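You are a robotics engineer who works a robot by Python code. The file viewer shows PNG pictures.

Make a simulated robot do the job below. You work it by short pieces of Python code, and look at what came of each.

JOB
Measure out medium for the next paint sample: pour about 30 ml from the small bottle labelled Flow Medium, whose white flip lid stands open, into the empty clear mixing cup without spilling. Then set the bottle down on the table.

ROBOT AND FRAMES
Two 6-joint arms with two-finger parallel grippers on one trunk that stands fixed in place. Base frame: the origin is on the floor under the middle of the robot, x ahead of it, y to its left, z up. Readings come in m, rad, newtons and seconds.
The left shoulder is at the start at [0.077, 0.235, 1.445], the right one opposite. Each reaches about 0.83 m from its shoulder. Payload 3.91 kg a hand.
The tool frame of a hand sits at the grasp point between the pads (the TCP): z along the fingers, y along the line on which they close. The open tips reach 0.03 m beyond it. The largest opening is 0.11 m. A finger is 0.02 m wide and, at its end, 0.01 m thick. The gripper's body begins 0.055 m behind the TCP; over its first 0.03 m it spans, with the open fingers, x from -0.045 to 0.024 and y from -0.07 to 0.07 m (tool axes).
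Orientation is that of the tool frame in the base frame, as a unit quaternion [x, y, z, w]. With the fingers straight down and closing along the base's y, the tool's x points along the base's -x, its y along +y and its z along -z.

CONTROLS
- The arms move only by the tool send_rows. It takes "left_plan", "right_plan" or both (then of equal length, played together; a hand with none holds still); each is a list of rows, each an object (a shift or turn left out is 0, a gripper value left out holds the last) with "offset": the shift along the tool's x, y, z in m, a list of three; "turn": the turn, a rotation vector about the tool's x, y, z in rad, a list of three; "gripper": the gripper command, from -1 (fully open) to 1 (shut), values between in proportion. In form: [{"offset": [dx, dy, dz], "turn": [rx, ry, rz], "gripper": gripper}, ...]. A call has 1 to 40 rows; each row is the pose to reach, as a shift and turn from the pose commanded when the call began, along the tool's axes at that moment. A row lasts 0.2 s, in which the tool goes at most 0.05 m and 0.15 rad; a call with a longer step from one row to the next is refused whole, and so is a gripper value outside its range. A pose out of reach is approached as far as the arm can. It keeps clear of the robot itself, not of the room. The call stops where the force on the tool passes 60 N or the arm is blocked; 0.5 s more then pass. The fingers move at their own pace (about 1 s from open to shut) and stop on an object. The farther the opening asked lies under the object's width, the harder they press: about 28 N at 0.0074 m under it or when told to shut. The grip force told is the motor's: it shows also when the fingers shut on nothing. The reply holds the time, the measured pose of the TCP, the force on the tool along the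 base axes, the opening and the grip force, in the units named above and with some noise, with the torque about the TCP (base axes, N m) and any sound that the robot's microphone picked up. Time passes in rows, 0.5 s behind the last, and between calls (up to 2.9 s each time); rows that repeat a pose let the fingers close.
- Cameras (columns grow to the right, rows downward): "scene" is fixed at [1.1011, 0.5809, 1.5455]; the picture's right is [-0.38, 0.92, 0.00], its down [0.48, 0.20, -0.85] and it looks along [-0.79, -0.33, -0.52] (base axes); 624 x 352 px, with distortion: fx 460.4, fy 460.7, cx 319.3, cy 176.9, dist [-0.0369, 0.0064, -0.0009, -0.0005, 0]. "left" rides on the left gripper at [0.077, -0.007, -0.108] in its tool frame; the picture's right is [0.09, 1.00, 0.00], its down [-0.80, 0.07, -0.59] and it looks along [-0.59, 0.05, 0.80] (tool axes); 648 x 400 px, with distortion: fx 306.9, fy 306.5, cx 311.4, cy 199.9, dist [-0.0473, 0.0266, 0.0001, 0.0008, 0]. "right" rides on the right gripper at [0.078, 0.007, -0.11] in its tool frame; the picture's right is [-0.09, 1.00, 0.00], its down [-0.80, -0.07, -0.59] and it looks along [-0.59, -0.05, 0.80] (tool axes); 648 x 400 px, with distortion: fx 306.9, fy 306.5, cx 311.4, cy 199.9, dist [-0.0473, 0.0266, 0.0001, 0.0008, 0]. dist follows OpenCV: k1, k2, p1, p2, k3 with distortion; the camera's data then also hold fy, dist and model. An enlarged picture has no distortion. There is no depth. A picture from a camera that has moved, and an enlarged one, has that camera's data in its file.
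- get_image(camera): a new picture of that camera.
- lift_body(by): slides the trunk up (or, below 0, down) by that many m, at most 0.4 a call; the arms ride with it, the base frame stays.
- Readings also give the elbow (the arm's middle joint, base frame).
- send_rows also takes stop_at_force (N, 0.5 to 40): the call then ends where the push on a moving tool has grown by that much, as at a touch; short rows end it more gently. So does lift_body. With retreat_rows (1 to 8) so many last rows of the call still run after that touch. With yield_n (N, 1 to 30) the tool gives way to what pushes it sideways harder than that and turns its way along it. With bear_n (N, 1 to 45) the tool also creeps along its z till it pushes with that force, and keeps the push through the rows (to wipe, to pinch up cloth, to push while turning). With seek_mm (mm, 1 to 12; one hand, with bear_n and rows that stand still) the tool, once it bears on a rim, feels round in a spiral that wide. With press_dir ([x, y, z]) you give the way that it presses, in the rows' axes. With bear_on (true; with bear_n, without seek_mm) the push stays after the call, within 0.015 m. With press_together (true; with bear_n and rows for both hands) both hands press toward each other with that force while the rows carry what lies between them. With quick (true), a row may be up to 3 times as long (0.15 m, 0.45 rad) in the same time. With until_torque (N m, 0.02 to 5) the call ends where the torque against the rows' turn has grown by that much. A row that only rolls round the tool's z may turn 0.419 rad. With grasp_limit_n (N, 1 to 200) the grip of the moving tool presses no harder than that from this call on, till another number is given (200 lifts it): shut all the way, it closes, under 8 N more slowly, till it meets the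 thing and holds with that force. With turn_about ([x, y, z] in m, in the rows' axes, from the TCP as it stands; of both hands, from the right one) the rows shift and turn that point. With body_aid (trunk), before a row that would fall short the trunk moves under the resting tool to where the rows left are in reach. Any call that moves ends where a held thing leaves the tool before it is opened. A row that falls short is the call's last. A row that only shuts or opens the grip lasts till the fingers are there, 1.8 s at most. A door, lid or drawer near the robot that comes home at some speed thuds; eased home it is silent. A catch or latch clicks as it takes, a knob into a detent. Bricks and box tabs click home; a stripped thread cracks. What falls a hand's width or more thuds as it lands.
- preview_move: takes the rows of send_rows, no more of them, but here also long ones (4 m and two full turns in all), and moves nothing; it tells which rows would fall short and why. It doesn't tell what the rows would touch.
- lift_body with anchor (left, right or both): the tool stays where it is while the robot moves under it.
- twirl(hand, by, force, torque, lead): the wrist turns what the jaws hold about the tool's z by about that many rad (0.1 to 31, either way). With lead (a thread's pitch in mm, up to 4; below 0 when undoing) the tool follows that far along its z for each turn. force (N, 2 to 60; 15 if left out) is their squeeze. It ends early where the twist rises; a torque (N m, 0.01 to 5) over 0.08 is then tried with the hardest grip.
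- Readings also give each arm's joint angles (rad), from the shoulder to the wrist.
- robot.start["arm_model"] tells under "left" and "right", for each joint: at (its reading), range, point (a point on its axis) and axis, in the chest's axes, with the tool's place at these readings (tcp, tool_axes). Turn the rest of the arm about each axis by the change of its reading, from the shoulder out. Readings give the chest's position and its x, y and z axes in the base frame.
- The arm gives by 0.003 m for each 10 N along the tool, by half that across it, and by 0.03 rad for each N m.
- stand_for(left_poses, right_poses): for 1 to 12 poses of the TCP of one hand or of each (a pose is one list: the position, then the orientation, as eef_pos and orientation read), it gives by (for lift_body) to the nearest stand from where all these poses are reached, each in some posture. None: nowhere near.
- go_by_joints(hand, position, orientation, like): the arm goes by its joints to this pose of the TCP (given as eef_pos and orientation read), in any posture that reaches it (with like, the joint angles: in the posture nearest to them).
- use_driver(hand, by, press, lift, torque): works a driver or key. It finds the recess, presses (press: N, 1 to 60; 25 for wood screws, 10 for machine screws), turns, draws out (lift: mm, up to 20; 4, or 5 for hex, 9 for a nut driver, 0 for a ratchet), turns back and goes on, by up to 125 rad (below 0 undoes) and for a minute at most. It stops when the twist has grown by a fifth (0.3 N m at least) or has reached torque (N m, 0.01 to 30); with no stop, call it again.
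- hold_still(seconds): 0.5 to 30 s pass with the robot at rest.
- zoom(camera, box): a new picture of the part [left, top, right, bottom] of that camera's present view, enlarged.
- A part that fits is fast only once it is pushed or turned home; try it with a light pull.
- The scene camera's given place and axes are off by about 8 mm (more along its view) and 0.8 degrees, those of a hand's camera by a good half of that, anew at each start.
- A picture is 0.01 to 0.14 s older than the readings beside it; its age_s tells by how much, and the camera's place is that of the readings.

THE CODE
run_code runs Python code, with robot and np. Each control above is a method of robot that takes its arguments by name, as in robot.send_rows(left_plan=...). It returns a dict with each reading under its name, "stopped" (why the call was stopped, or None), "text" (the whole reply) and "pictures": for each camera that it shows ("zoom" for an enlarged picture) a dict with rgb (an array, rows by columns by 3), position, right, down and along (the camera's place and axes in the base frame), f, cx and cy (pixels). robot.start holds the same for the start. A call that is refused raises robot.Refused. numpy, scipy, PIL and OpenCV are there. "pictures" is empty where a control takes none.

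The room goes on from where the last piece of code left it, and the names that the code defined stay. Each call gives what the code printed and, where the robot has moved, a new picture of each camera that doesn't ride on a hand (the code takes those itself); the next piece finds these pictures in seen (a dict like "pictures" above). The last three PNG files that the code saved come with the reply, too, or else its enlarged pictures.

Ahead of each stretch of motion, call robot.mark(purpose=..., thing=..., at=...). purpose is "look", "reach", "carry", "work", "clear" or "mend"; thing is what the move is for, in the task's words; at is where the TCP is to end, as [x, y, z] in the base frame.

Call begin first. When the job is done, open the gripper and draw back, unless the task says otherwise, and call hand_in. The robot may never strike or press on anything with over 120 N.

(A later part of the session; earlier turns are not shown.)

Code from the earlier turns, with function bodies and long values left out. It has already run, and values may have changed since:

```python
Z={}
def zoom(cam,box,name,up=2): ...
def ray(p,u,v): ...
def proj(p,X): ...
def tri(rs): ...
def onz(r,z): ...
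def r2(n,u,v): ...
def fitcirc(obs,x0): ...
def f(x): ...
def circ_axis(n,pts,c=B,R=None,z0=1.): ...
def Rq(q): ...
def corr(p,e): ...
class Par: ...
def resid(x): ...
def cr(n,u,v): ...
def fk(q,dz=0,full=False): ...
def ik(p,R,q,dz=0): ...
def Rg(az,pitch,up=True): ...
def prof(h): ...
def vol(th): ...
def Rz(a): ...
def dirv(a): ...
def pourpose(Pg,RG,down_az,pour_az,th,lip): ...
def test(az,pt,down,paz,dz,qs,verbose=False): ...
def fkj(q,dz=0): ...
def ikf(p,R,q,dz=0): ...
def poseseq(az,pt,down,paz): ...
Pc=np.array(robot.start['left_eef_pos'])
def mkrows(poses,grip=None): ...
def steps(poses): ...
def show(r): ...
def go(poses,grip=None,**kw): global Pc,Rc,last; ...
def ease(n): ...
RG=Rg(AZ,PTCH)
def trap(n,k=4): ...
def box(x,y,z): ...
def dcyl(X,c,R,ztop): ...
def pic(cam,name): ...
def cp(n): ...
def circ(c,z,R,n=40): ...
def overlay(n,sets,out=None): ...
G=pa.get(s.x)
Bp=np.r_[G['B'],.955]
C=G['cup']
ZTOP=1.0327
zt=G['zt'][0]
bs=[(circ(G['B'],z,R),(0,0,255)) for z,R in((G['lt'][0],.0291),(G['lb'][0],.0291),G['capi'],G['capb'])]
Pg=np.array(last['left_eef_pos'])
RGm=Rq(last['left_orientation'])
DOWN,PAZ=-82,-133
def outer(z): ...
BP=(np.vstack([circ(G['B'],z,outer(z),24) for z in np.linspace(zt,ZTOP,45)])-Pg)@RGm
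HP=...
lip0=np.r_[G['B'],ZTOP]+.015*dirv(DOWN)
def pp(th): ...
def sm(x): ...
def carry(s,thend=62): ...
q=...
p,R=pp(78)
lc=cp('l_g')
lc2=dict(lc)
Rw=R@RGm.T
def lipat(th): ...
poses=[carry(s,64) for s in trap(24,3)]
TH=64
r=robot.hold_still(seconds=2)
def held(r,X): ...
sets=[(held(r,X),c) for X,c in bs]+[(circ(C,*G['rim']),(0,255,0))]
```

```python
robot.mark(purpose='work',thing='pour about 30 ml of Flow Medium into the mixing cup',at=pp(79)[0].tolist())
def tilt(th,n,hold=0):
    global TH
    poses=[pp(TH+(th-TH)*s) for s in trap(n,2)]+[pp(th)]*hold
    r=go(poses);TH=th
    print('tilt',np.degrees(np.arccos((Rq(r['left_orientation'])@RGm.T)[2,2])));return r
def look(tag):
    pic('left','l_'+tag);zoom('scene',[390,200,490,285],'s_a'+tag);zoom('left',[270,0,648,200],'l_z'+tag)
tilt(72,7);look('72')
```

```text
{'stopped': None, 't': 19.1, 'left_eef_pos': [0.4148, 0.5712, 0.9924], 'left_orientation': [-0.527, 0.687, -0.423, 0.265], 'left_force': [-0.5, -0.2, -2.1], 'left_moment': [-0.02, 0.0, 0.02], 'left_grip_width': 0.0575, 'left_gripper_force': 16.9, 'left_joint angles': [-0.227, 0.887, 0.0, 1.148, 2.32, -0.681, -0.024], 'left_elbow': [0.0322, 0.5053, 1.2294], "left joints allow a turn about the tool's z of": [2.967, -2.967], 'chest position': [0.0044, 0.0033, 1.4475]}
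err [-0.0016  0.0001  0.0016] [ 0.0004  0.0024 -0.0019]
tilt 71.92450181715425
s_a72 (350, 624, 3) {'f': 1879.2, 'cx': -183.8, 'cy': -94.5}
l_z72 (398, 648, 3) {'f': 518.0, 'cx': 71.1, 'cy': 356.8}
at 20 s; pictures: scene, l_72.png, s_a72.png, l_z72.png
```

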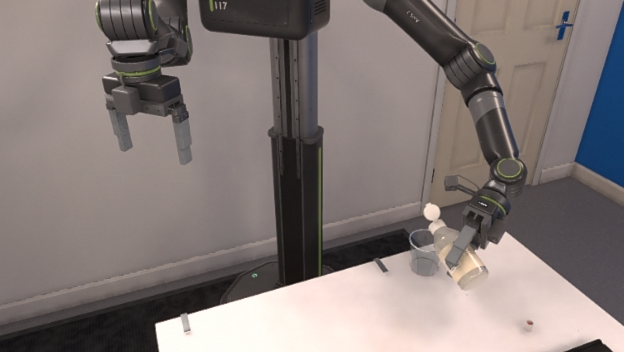

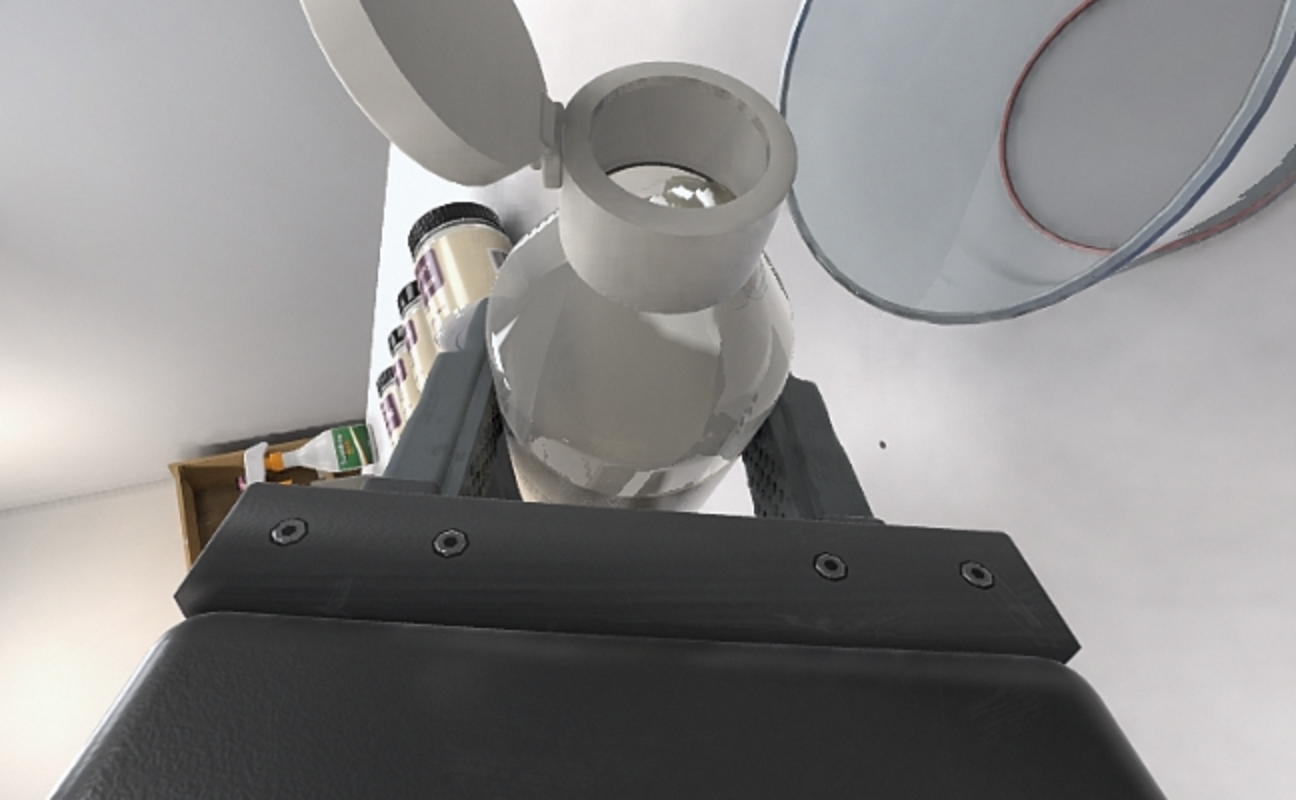

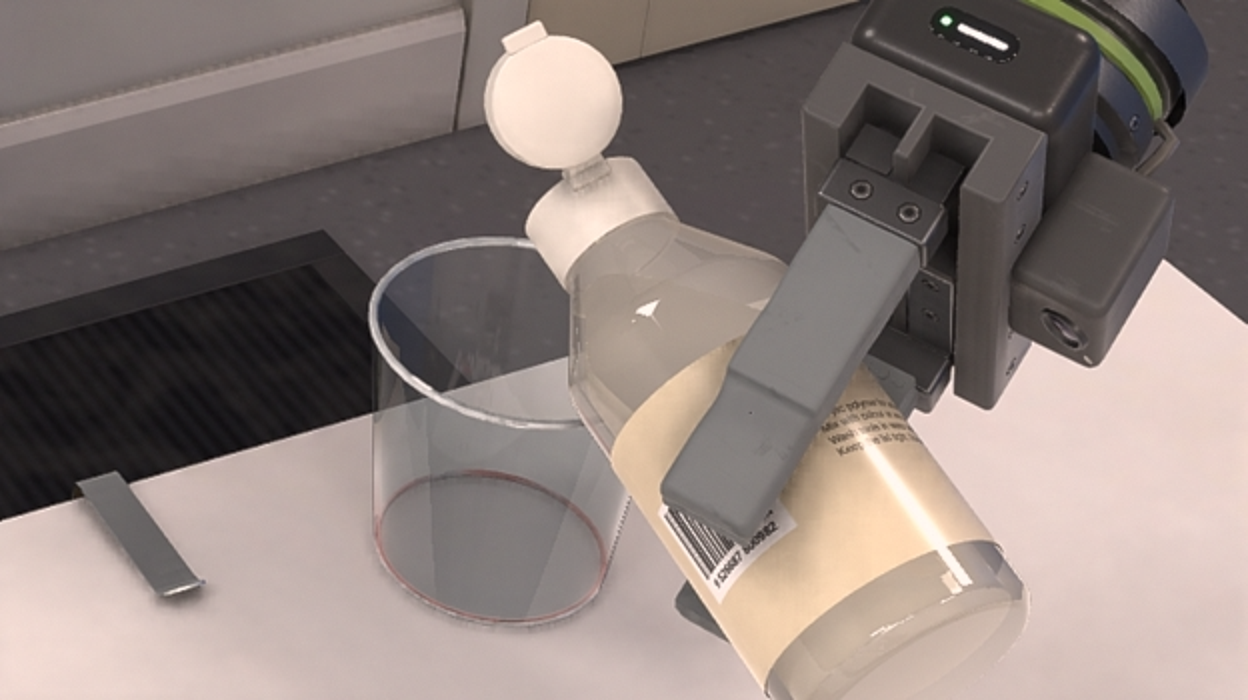

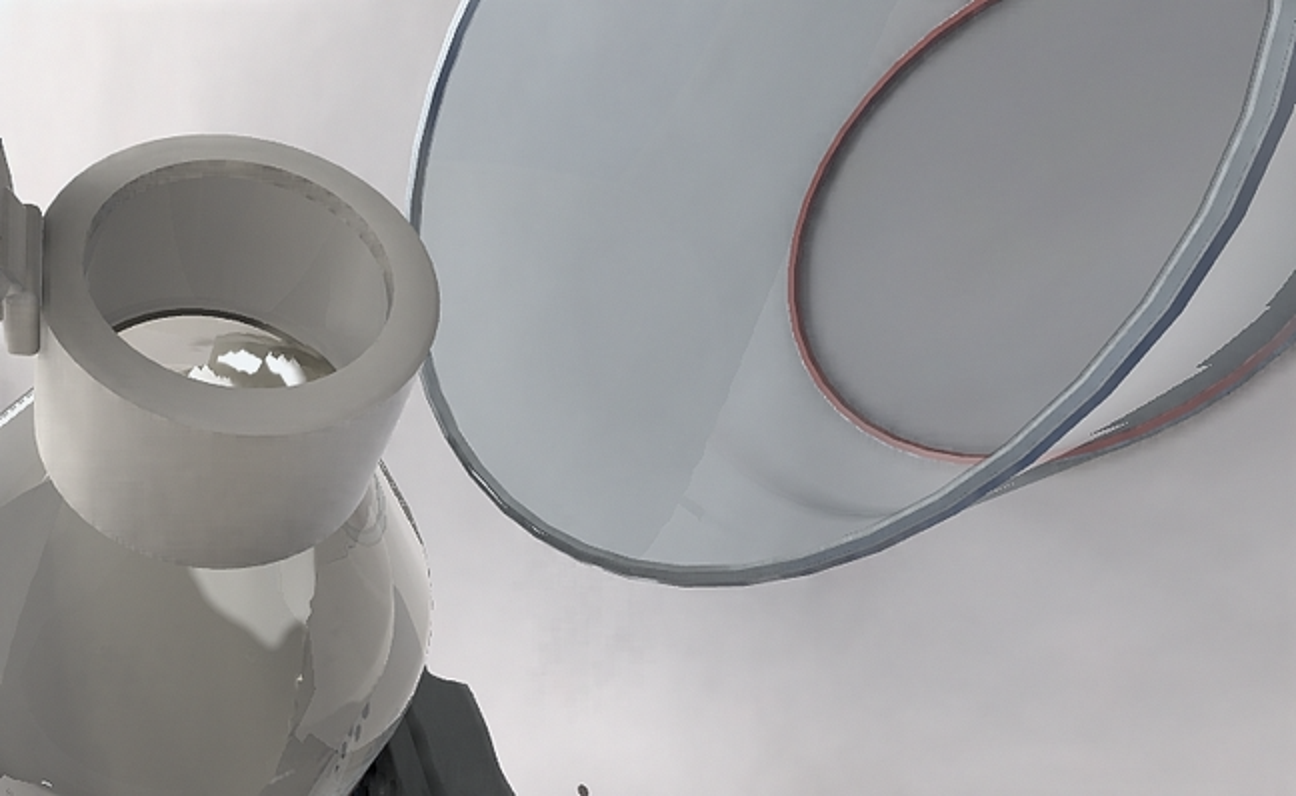

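```python
def look(tag):
    zoom('scene',[390,200,490,285],'s_a'+tag);zoom('left',[270,0,648,200],'l_z'+tag);zoom('scene',[402,248,450,280],'s_'+tag)
tilt(76,5);look('76')
```

```text
{'stopped': None, 't': 20.9, 'left_eef_pos': [0.4157, 0.5703, 0.995], 'left_orientation': [-0.509, 0.691, -0.419, 0.296], 'left_force': [-0.2, 0.5, -2.2], 'left_moment': [0.0, -0.02, 0.0], 'left_grip_width': 0.0575, 'left_gripper_force': 17.1, 'left_joint angles': [-0.244, 0.881, 0.0, 1.171, 2.377, -0.639, -0.127], 'left_elbow': [0.0275, 0.5045, 1.2263], "left joints allow a turn about the tool's z of": [2.793, -3.142], 'chest position': [0.0045, 0.0033, 1.4475]}
err [-0.001  -0.0011  0.0012] [ 0.0006 -0.0015 -0.0025]
tilt 76.08151910584535
s_a76 (350, 624, 3) {'f': 1879.2, 'cx': -183.8, 'cy': -94.5}
l_z76 (398, 648, 3) {'f': 518.0, 'cx': 71.1, 'cy': 356.8}
s_76 (350, 624, 3) {'f': 4972.5, 'cx': -845.9, 'cy': -769.3}
at 22 s; pictures: scene, s_a76.png, l_z76.png, s_76.png
```

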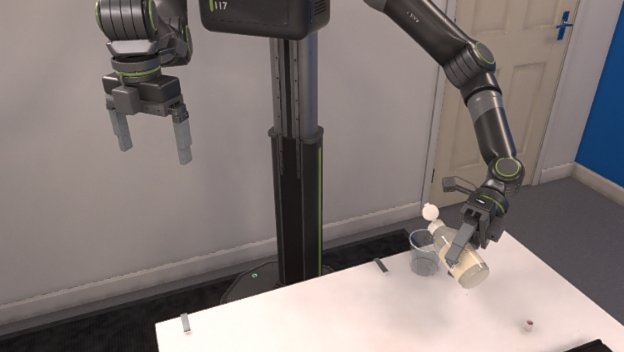

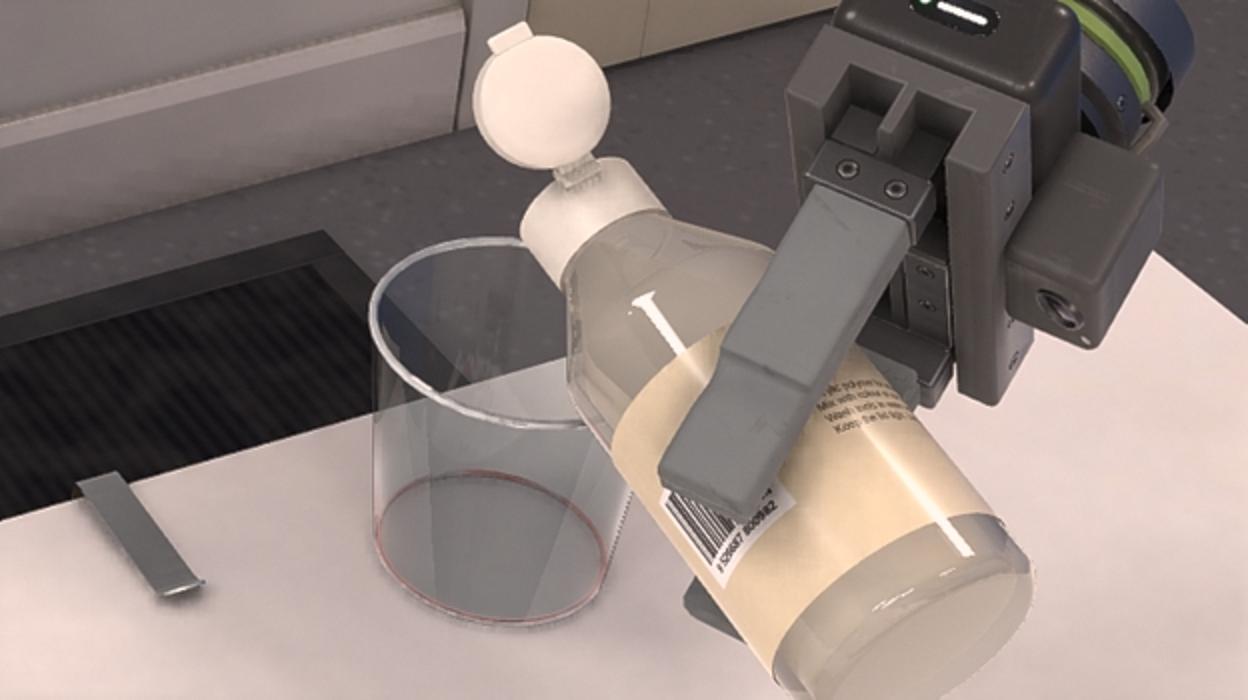

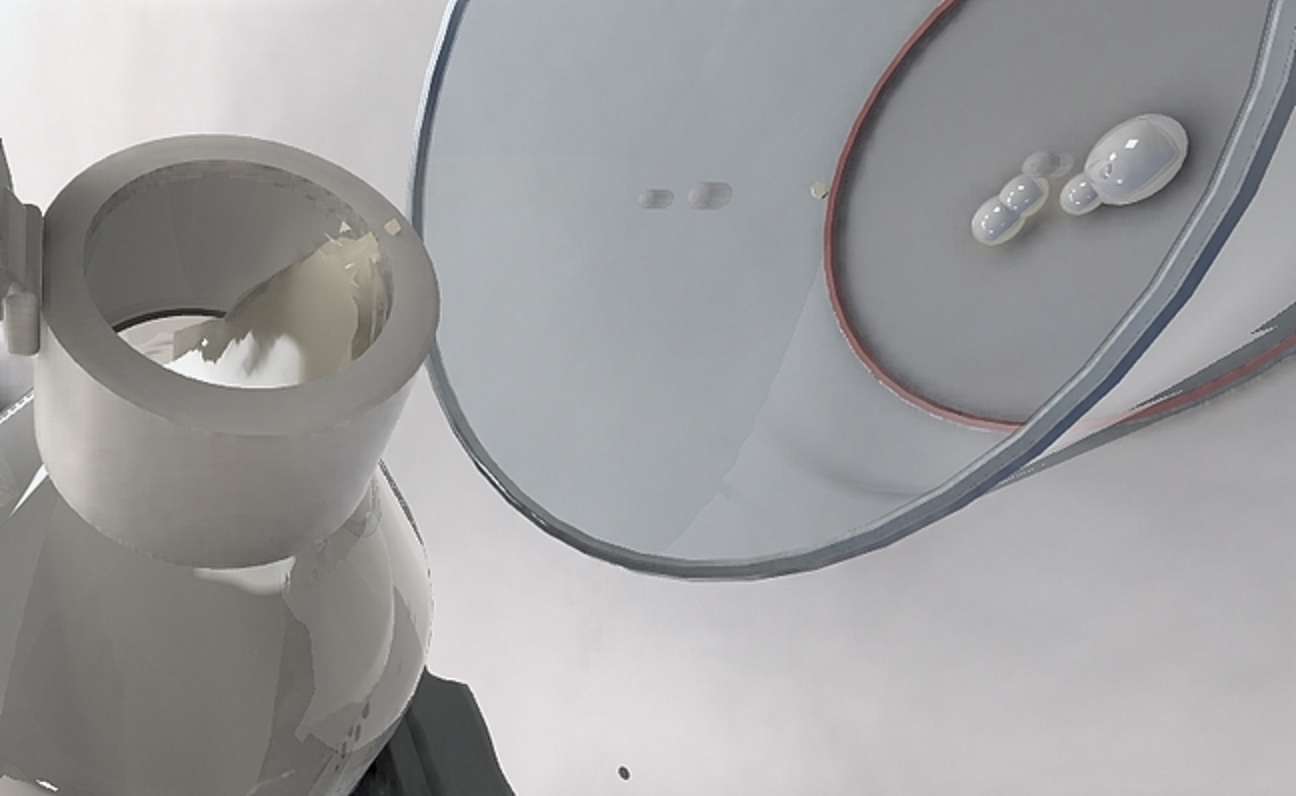

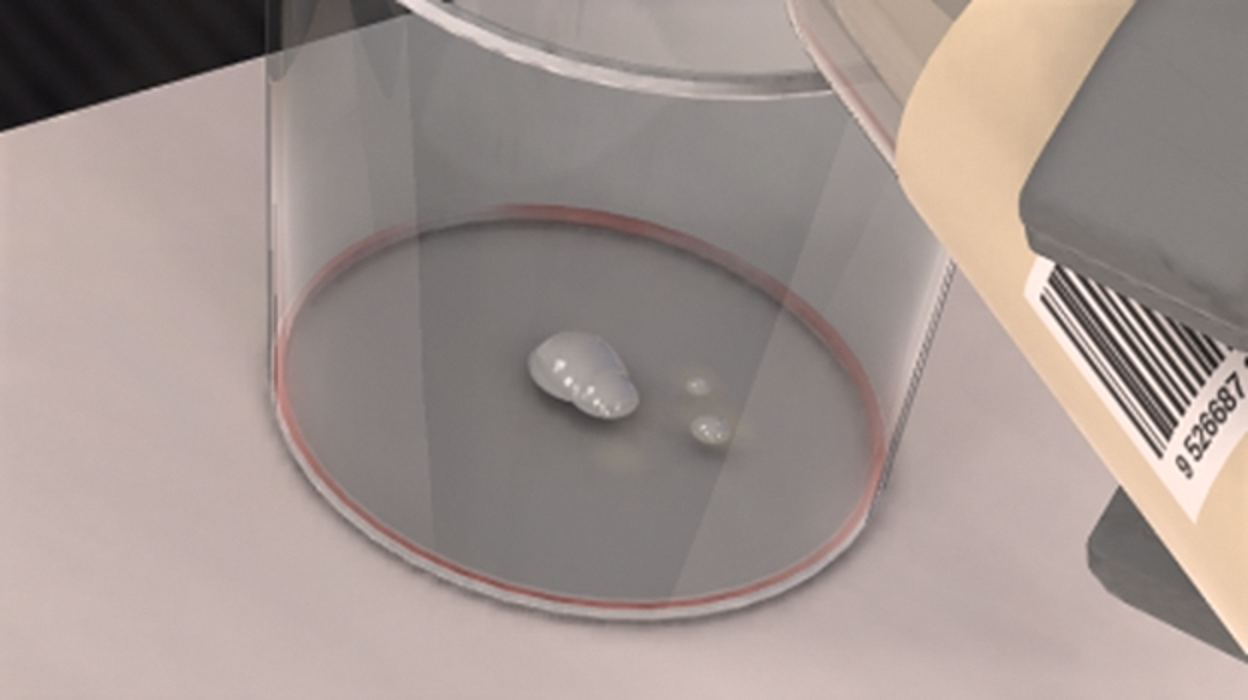

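```python
tilt(78,3);r=robot.hold_still(seconds=1.5);show(r);look('78')
```

```text
{'stopped': None, 't': 25.8, 'left_eef_pos': [0.4152, 0.5708, 0.9968], 'left_orientation': [-0.502, 0.693, -0.416, 0.308], 'left_force': [0.5, 0.0, -1.8], 'left_moment': [0.01, 0.0, -0.01], 'left_grip_width': 0.0575, 'left_gripper_force': 16.7, 'left_joint angles': [-0.251, 0.88, 0.0, 1.182, 2.403, -0.623, -0.173], 'left_elbow': [0.0249, 0.5037, 1.2283], "left joints allow a turn about the tool's z of": [2.793, -3.142], 'chest position': [0.0044, 0.0034, 1.4475]}
err [-0.0016 -0.0006  0.0016] [-0.0027  0.0042 -0.0024]
tilt 77.72254578262732
{'stopped': None, 't': 27.4, 'left_eef_pos': [0.4152, 0.5708, 0.9967], 'left_orientation': [-0.502, 0.693, -0.416, 0.308], 'left_force': [0.9, 0.3, -1.9], 'left_mean force': [-0.17, -0.01, -2.25], 'left_moment': [-0.02, 0.0, -0.02], 'left_grip_width': 0.0575, 'left_gripper_force': 16.9, 'left_joint angles': [-0.251, 0.88, 0.0, 1.18, 2.403, -0.623, -0.173], 'left_elbow': [0.0249, 0.5037, 1.2283], 'chest position': [0.0044, 0.0034, 1.4475]}
s_a78 (350, 624, 3) {'f': 1879.2, 'cx': -183.8, 'cy': -94.5}
l_z78 (398, 648, 3) {'f': 518.0, 'cx': 71.1, 'cy': 356.8}
s_78 (350, 624, 3) {'f': 4972.5, 'cx': -845.9, 'cy': -769.3}
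at 28 s; pictures: scene, s_a78.png, l_z78.png, s_78.png
```

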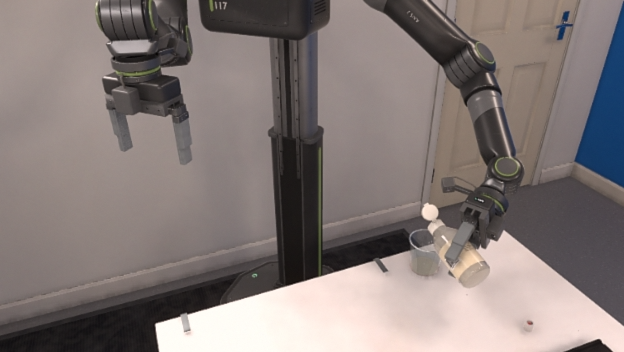

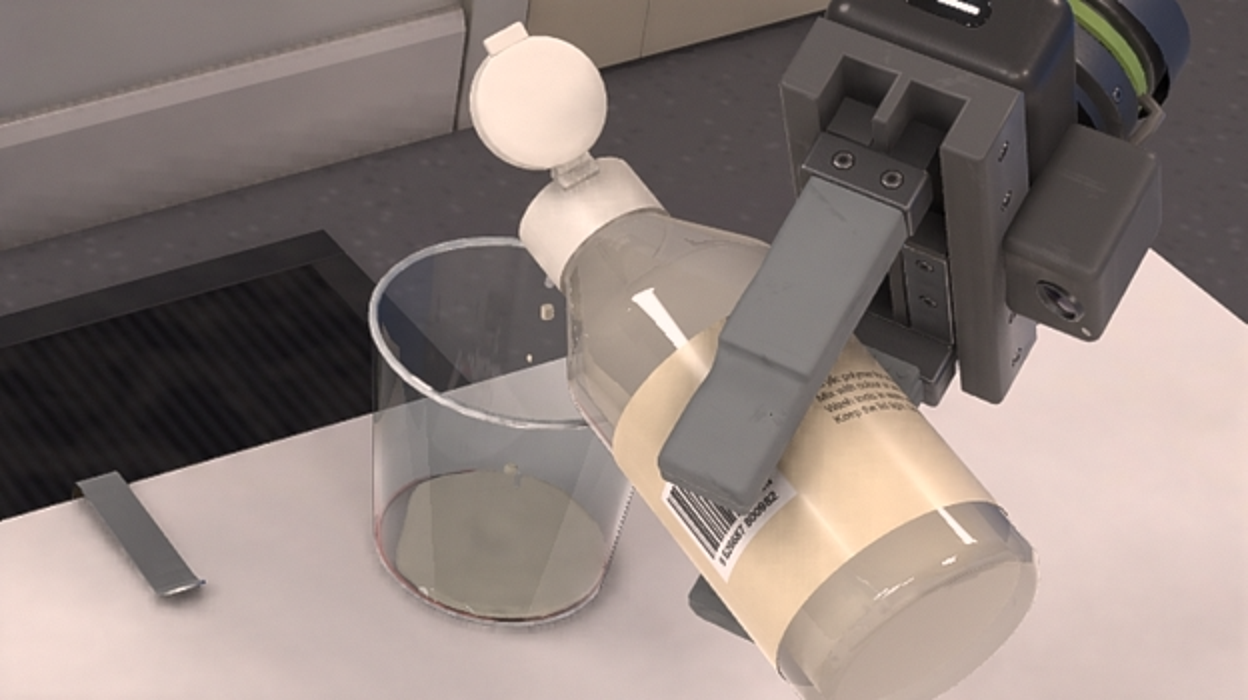

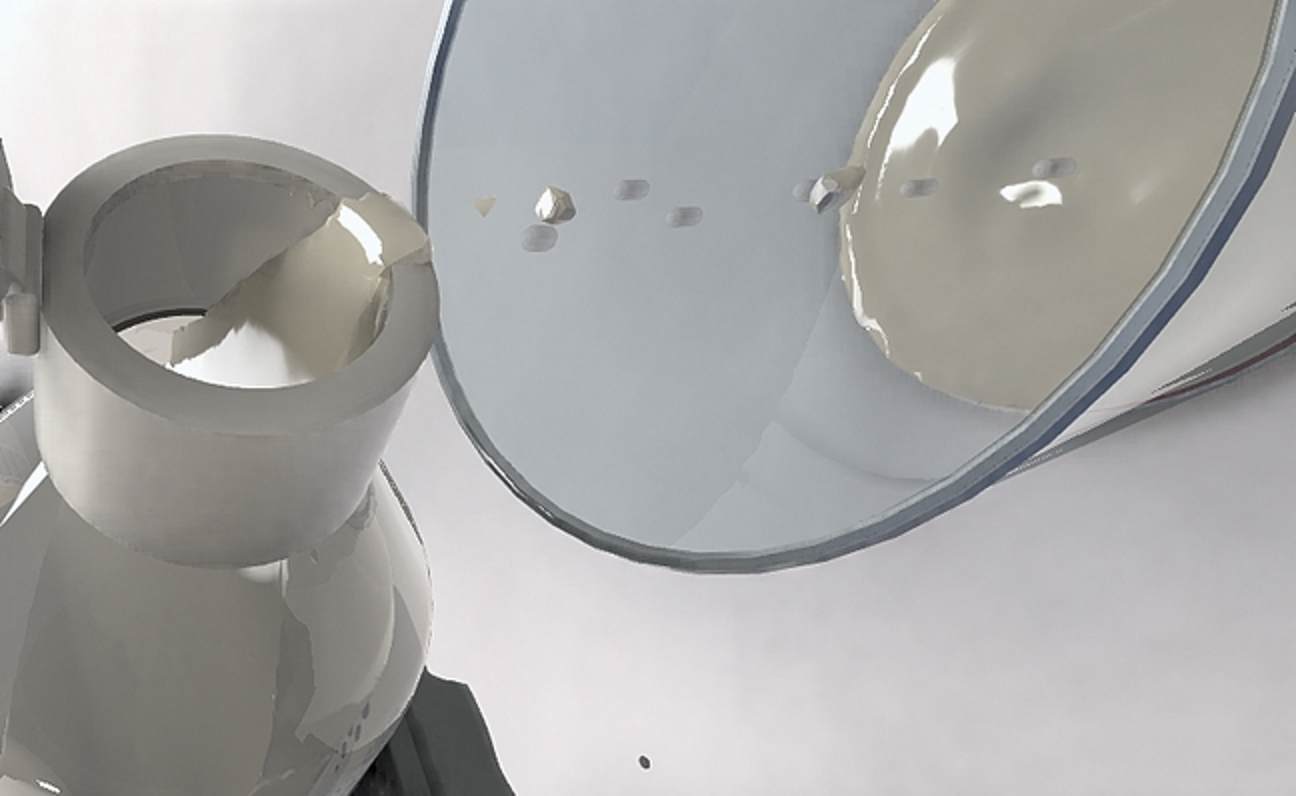

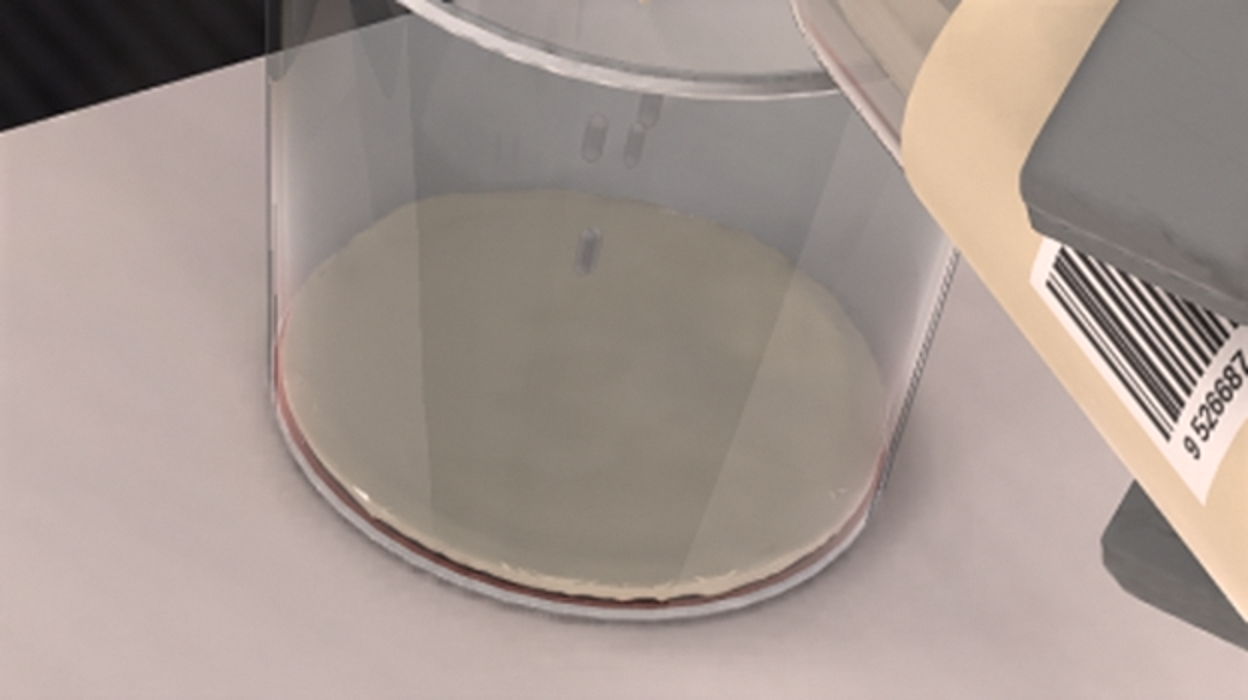

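```python
from scipy.ndimage import map_coordinates,gaussian_filter,gaussian_filter1d
ZF=.9001
def rin(z): return .0275+(z-ZF)*(.0343-.0275)/(.968-ZF)
def volc(z): a,b=rin(ZF),rin(z);return np.pi*(z-ZF)*(a*a+a*b+b*b)/3*1e6
def level(n):
    p=cp(n);im=p['rgb'].astype(float);ch=gaussian_filter(((im[...,0]+im[...,1])/2-im[...,2])/im.mean(2),.8)
    zs=np.arange(.896,.922,.0001);est=[]
    for a in np.radians(np.linspace(150,235,18)):
        uv=proj(p,np.c_[C[0]+rin(zs)*np.cos(a),C[1]+rin(zs)*np.sin(a),zs])
        v=map_coordinates(ch,[uv[:,1],uv[:,0]],order=1,mode='nearest')
        est.append(zs[np.argmin(gaussian_filter1d(v,4,order=1))])
    z=np.median(est);return z,volc(z),np.round((np.array(est)-ZF)*1e3,1)
print(level('s_78'))
def lv(n):
    r=robot.zoom(camera='scene',box=[402,248,450,280]);Z[n]=r['pictures']['zoom'];z,v,e=level(n)
    print(n,r.get('t'),'h %.1f mm V %.1f'%((z-ZF)*1e3,v),e);return z,v
z,v=lv('s_79');overlay('s_79',[(circ(C,z,rin(z)),(0,0,255)),(circ(C,ZF+.012,rin(ZF+.012)),(0,255,0))])
overlay('s_0',[(circ(C,ZF,rin(ZF)),(255,0,0)),(circ(C,zt,rin(ZF)+.001),(0,255,0))])
```

```text
(np.float64(0.9032499999999992), np.float64(7.57004152180551), array([4.3, 4.1, 4. , 3.7, 3.2, 3.3, 3.2, 2.9, 2.9, 3.1, 3. , 2.8, 2.7, 2.9, 3.2, 3.3, 3.1, 2.6]))
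s_79 None h 4.5 mm V 10.9 [4.5 4.2 4.6 4.6 4.3 4.6 4.6 4.5 4.5 4.5 5.1 4.5 4.  4.3 4.7 4.8 4.7 4.5]
at 31 s; pictures: s_79.png, s_0.png
```

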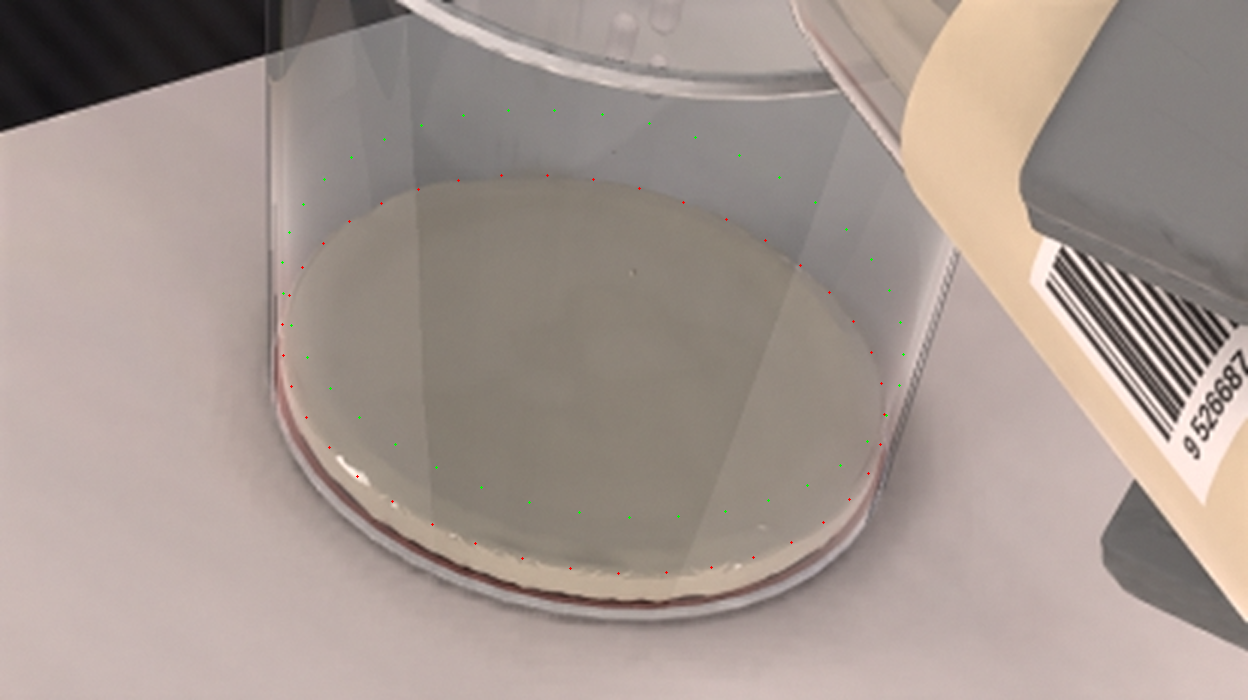

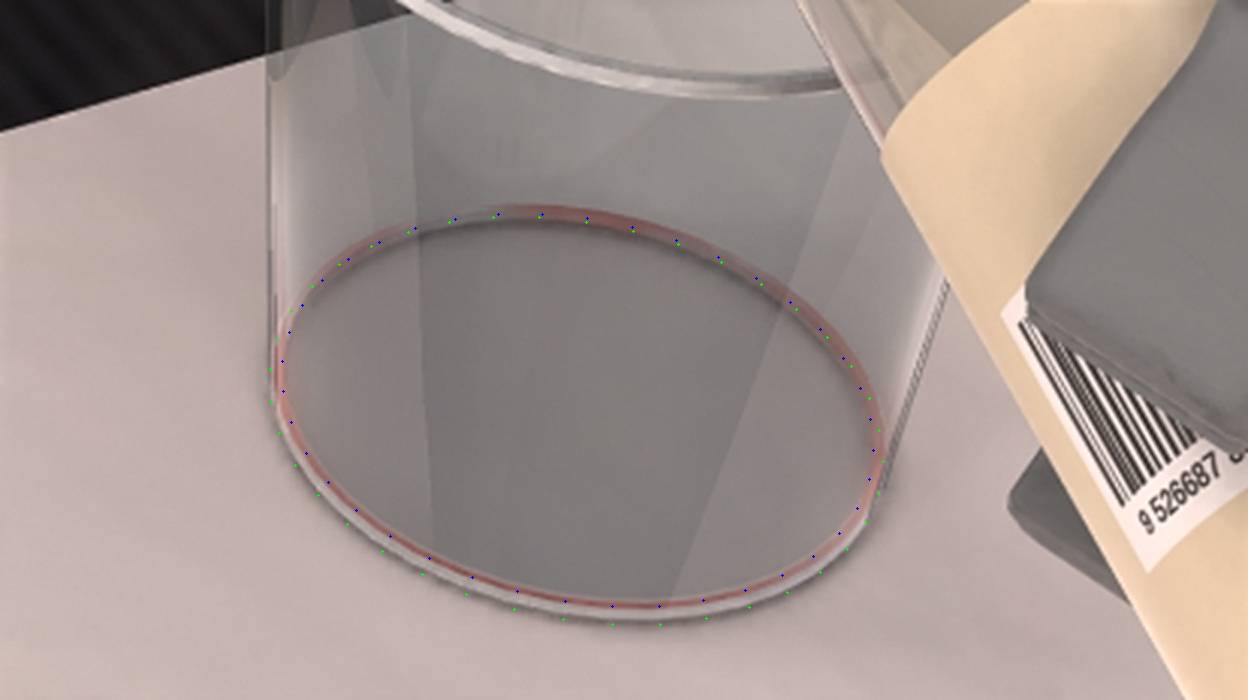

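```python
z,v=lv('s_k0')
tilt(80.5,3)
hist=[]
for k in range(1,70):
    z,v=lv('s_k%d'%k);hist.append(v)
    if v>=28.9 or (len(hist)>2 and v<hist[-2]-5): break
    if v<26.5:
        r=robot.hold_still(seconds=.5);print(r['t'],r['left_mean force'])
tilt(64,5)
r=robot.hold_still(seconds=2);show(r)
z,v=lv('s_end');look('e');overlay('s_e',[(circ(C,z,rin(z)),(0,0,255)),(circ(C,ZF+.012,rin(ZF+.012)),(0,255,0))])
```

```text
s_k0 None h 5.4 mm V 13.1 [5.5 5.4 5.3 5.5 5.3 5.4 5.3 5.3 5.4 5.3 5.5 5.5 5.5 5.7 5.3 5.3 5.5 5.7]
{'stopped': None, 't': 35.5, 'left_eef_pos': [0.4156, 0.5705, 0.9991], 'left_orientation': [-0.49, 0.694, -0.413, 0.328], 'left_force': [0.1, -0.1, -1.2], 'left_moment': [-0.04, 0.0, -0.01], 'left_grip_width': 0.0575, 'left_gripper_force': 16.8, 'left_joint angles': [-0.26, 0.876, 0.0, 1.189, 2.449, -0.606, -0.25], 'left_elbow': [0.0207, 0.5031, 1.2238], "left joints allow a turn about the tool's z of": [2.793, -3.142], 'chest position': [0.0044, 0.0033, 1.4475]}
err [-0.0012 -0.0009  0.0017] [-0.0021 -0.0001 -0.0015]
tilt 80.41482705676923
s_k1 None h 5.8 mm V 14.1 [ 5.8  5.7  5.8  5.9  5.6  5.7  5.7  5.8 15.5  5.4  5.5  5.8  5.7  5.9  5.8  5.5  5.9  6. ]
36.2 [-0.07, 0.27, -2.18]
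s_k2 None h 6.9 mm V 16.9 [6.9 6.8 6.8 7.  7.2 7.3 7.  6.9 5.4 7.  7.  7.1 6.8 7.  6.7 6.6 6.7 7.1]
36.9 [0.63, -0.1, -2.13]
s_k3 None h 8.5 mm V 21.0 [8.1 8.1 8.2 8.2 8.3 8.4 8.7 8.8 8.8 8.5 8.8 9.1 9.  8.7 8.3 8.4 8.6 8.8]
37.6 [-0.07, 0.09, -2.01]
s_k4 None h 9.4 mm V 23.1 [ 9.4  9.3  9.5  9.4  9.4  9.4  9.4 11.1 10.7  9.5  9.6  9.6  9.3  9.1  9.2  9.   9.2  9.7]
38.4 [-0.37, 0.0, -2.08]
s_k5 None h 9.6 mm V 23.7 [ 9.6  9.5  9.6  9.6  9.9 10.1 10.3 10.1 10.   9.8 10.1  9.9  9.6  9.5  9.1  9.   9.2  9.7]
39.1 [-0.12, 0.06, -1.72]
s_k6 None h 10.3 mm V 25.5 [10.4 10.6 10.5 10.6 10.6 10.6 10.5 10.6 10.6 10.3 10.3 10.2 10.3  9.9  9.4  9.3  9.5  9.8]
39.9 [-0.12, 0.53, -1.9]
s_k7 None h 10.6 mm V 26.2 [10.6 10.8 10.9 10.8 10.7 10.6 10.7 10.6 10.7 10.5 10.5 10.8 10.8 10.3 10.3 10.2 10.3 10.5]
40.7 [0.07, -0.06, -1.59]
s_k8 None h 11.1 mm V 27.6 [10.5 10.7 11.  11.4 11.6 11.9 11.9 11.7 11.6 11.6 11.7 11.2 11.1 10.5 10.5 10.6 10.3 10.6]
s_k9 None h 11.6 mm V 28.7 [11.4 11.8 11.8 11.6 11.6 11.9 12.  11.7 11.7 11.6 11.7 11.4 11.1 10.5 10.4 10.4 10.4 10.6]
s_k10 None h 11.5 mm V 28.6 [11.5 12.  11.8 11.5 11.7 11.9 12.  11.7 11.6 11.6 11.8 11.4 11.1 10.6 10.3 10.3 10.4 10.7]
s_k11 None h 11.6 mm V 28.7 [11.6 11.9 11.7 11.6 11.8 12.  12.  11.7 11.6 11.7 11.7 11.3 11.  10.5 10.3 10.2 10.5 10.6]
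s_k12 None h 11.6 mm V 28.9 [11.8 12.1 11.7 11.6 11.9 12.  12.1 12.  11.8 11.6 11.9 11.5 11.  10.7 10.7 10.6 10.6 10.7]
s_k13 None h 11.7 mm V 29.0 [11.6 11.8 11.7 11.5 11.9 12.1 12.  12.  11.8 11.7 11.8 11.4 11.7 11.4 11.6 12.  11.3 11. ]
{'stopped': None, 't': 42.7, 'left_eef_pos': [0.4142, 0.5707, 0.9894], 'left_orientation': [-0.562, 0.676, -0.431, 0.204], 'left_force': [-0.7, 0.7, -2.6], 'left_moment': [-0.01, 0.01, -0.03], 'left_grip_width': 0.0573, 'left_gripper_force': 16.9, 'left_joint angles': [-0.199, 0.899, 0.0, 1.119, 2.231, -0.766, 0.166], 'left_elbow': [0.0422, 0.5089, 1.2306], "left joints allow a turn about the tool's z of": [3.142, -2.793], 'chest position': [0.0046, 0.0034, 1.4475]}
err [-0.0008  0.0011  0.0007] [-0.0008  0.0064  0.0015]
tilt 63.71689660159975
{'stopped': None, 't': 44.8, 'left_eef_pos': [0.4145, 0.5706, 0.9898], 'left_orientation': [-0.561, 0.676, -0.431, 0.205], 'left_force': [0.2, -1.2, -1.1], 'left_mean force': [-0.03, 0.07, -2.06], 'left_moment': [-0.02, 0.01, -0.03], 'left_grip_width': 0.0573, 'left_gripper_force': 16.5, 'left_joint angles': [-0.199, 0.899, 0.0, 1.119, 2.231, -0.764, 0.164], 'left_elbow': [0.0422, 0.5089, 1.2306], 'chest position': [0.0045, 0.0034, 1.4475]}
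s_end None h 13.0 mm V 32.4 [13.1 13.1 13.1 13.1 13.1 13.  13.  13.  13.  13.  13.  13.1 13.  13.1 13.1 13.  13.  12.9]
s_ae (350, 624, 3) {'f': 1879.2, 'cx': -183.8, 'cy': -94.5}
l_ze (398, 648, 3) {'f': 518.0, 'cx': 71.1, 'cy': 356.8}
s_e (350, 624, 3) {'f': 4972.5, 'cx': -845.9, 'cy': -769.3}
at 45 s; pictures: scene, s_ae.png, l_ze.png, s_e.png
```

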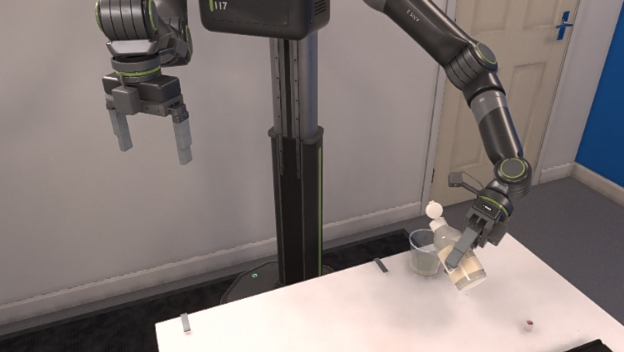

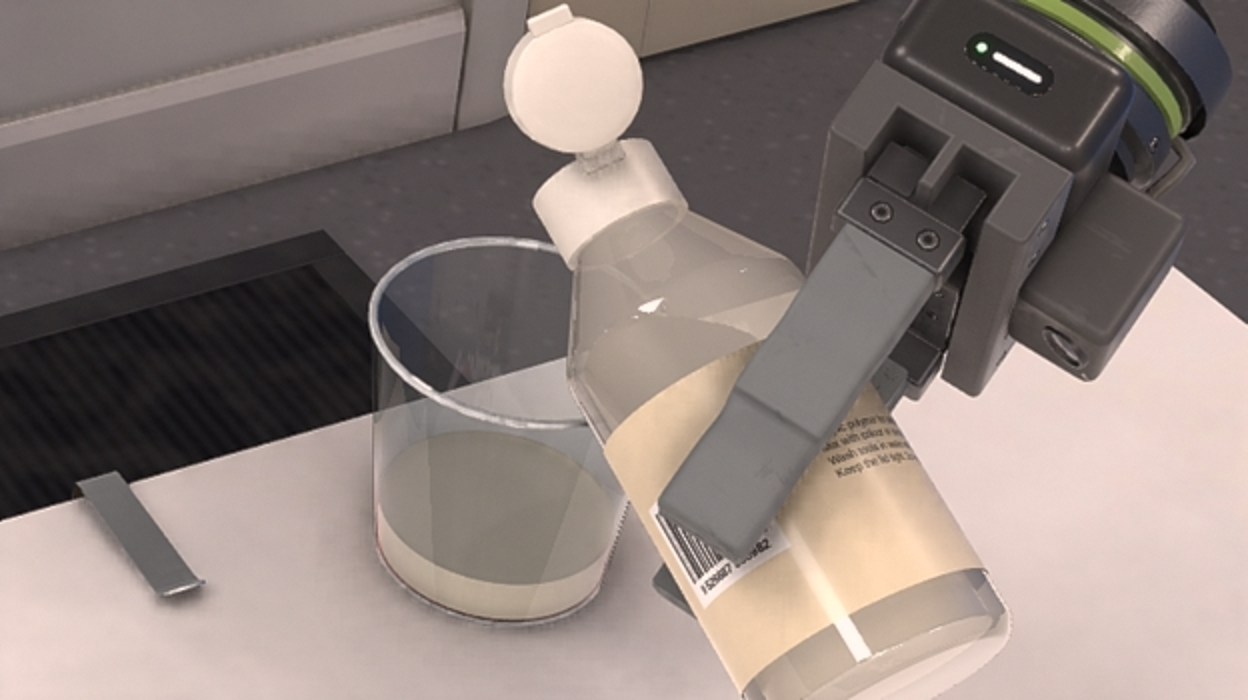

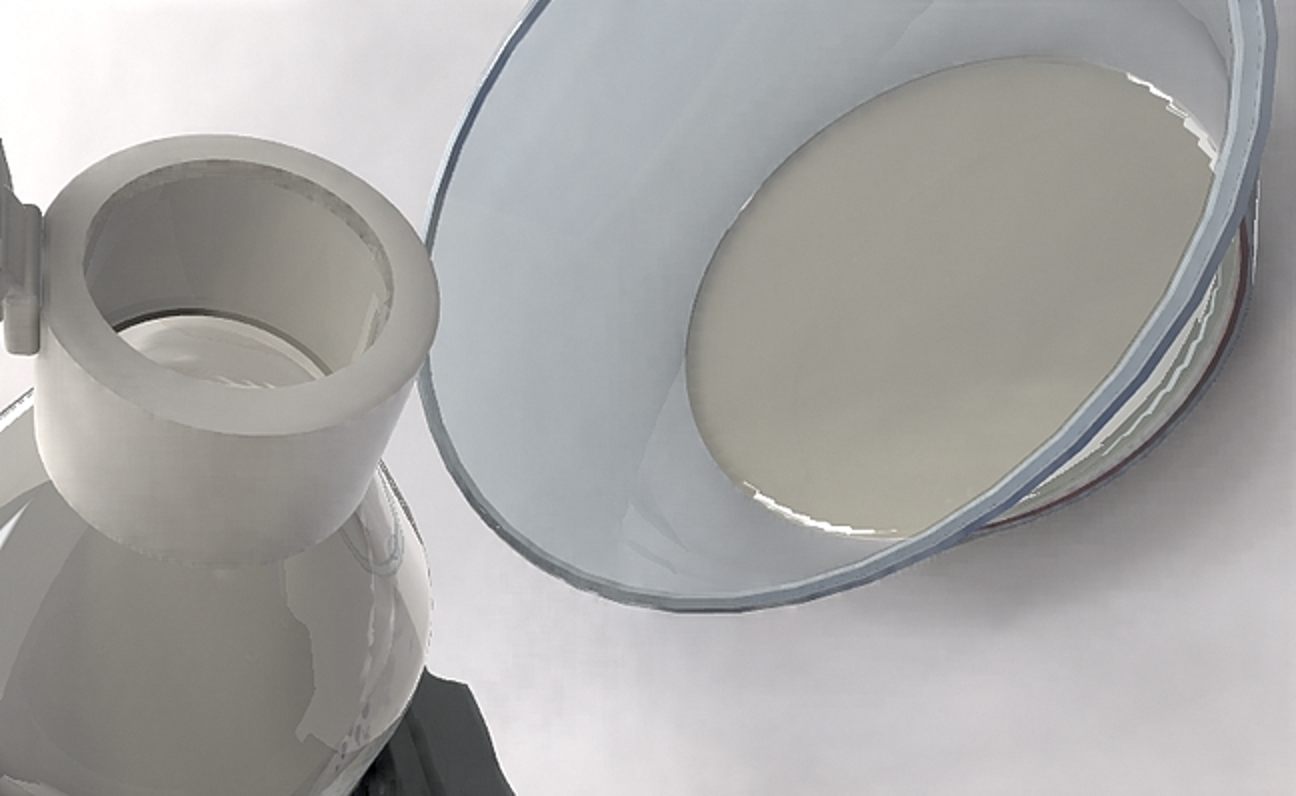

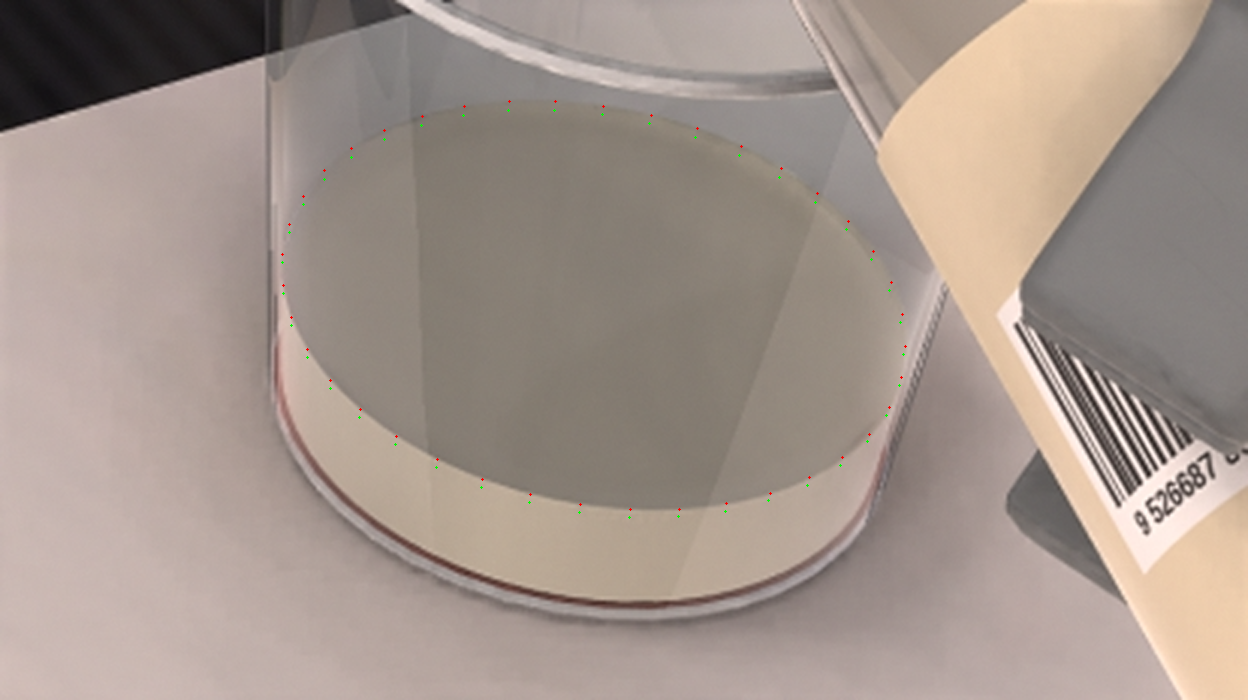

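```python
robot.mark(purpose='carry',thing='Flow Medium bottle',at=Bp.tolist())
poses=[carry(1-s*(1-.06),64) for s in trap(22,3)]
print(steps(poses),poses[-1][0])
r=go(poses)
assert not r['stopped']
p1=Pc.copy();pe=Bp-[0,0,.002]
r=go([(p1+(pe-p1)*s,RGm) for s in np.linspace(0,1,5)[1:]],stop_at_force=3)
print(r['text'])
pic('left','l_d');zoom('scene',[390,262,500,352],'s_d');overlay('s_d',bs)
```

```text
(np.float64(0.011871047648807387), 0.11028374867199178) [0.5448 0.565  0.9602]
{'stopped': None, 't': 49.7, 'left_eef_pos': [0.5434, 0.5655, 0.962], 'left_orientation': [0.849, -0.128, 0.507, 0.074], 'left_force': [-0.4, -0.3, -0.8], 'left_moment': [0.01, 0.0, -0.02], 'left_grip_width': 0.0573, 'left_gripper_force': 16.8, 'left_joint angles': [0.229, 0.717, 0.0, 0.651, 2.135, -0.763, 1.388], 'left_elbow': [0.1772, 0.4613, 1.1929], "left joints allow a turn about the tool's z of": [4.363, -1.571], 'chest position': [0.0055, 0.004, 1.4476]}
err [-0.0014  0.0005  0.0018] [ 0.0031  0.0023 -0.0006]
t: 51.3
left_eef_pos: [0.5427, 0.5638, 0.9553]
left_orientation: [0.849, -0.127, 0.507, 0.074]
left_force: [-0.2, 0.6, -1.8]
left_moment: [-0.01, -0.02, 0.0]
left_grip_width: 0.0573
left_gripper_force: 16.6
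left_joint angles: [0.243, 0.709, 0.0, 0.616, 2.147, -0.771, 1.356]
left_elbow: [0.1779, 0.4619, 1.1936]
right_eef_pos: [0.5947, 0.084, 1.2186]
right_orientation: [0.001, 1.0, -0.002, 0.0]
right_force: [-0.4, -0.5, -0.5]
right_moment: [-0.02, -0.03, 0.01]
right_grip_width: 0.1097
right_gripper_force: 0.1
right_joint angles: [1.121, -0.382, 0.0, 0.956, -0.056, -2.016, 0.539]
right_elbow: [0.3592, -0.0573, 1.3003]
left joints allow a turn about the tool's z of: [4.363, -1.571]
trunk travel left (down, up): [-0.94, 0.0]
chest position: [0.0054, 0.0038, 1.4475]
chest axes: [[1.0, -0.0001, -0.0038], [0.0, 1.0, -0.0026], [0.0038, 0.0026, 1.0]]
stopped in row 4 (left hand): the force on the tool changed by as much as was asked; the commanded pose now lies on the row's line, as far along as the tool got
{'stopped': "stopped in row 4 (left hand): the force on the tool changed by as much as was asked; the commanded pose now lies on the row's line, as far along as the tool got", 't': 51.3, 'left_eef_pos': [0.5427, 0.5638, 0.9553], 'left_orientation': [0.849, -0.127, 0.507, 0.074], 'left_force': [-0.2, 0.6, -1.8], 'left_moment': [-0.01, -0.02, 0.0], 'left_grip_width': 0.0573, 'left_gripper_force': 16.6, 'left_joint angles': [0.243, 0.709, 0.0, 0.616, 2.147, -0.771, 1.356], 'left_elbow': [0.1779, 0.4619, 1.1936], "left joints allow a turn about the tool's z of": [4.363, -1.571], 'chest position': [0.0054, 0.0038, 1.4475]}
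err [-0.0021 -0.0012  0.0023] [0.0021 0.0025 0.0011]
t: 51.3
left_eef_pos: [0.5427, 0.5638, 0.9553]
left_orientation: [0.849, -0.127, 0.507, 0.074]
left_force: [-0.2, 0.6, -1.8]
left_moment: [-0.01, -0.02, 0.0]
left_grip_width: 0.0573
left_gripper_force: 16.6
left_joint angles: [0.243, 0.709, 0.0, 0.616, 2.147, -0.771, 1.356]
left_elbow: [0.1779, 0.4619, 1.1936]
right_eef_pos: [0.5947, 0.084, 1.2186]
right_orientation: [0.001, 1.0, -0.002, 0.0]
right_force: [-0.4, -0.5, -0.5]
right_moment: [-0.02, -0.03, 0.01]
right_grip_width: 0.1097
right_gripper_force: 0.1
right_joint angles: [1.121, -0.382, 0.0, 0.956, -0.056, -2.016, 0.539]
right_elbow: [0.3592, -0.0573, 1.3003]
left joints allow a turn about the tool's z of: [4.363, -1.571]
trunk travel left (down, up): [-0.94, 0.0]
chest position: [0.0054, 0.0038, 1.4475]
chest axes: [[1.0, -0.0001, -0.0038], [0.0, 1.0, -0.0026], [0.0038, 0.0026, 1.0]]
stopped in row 4 (left hand): the force on the tool changed by as much as was asked; the commanded pose now lies on the row's line, as far along as the tool got
s_d (350, 624, 3) {'f': 1754.2, 'cx': -171.6, 'cy': -325.1}
at 51 s; pictures: scene, l_d.png, s_d.png
```

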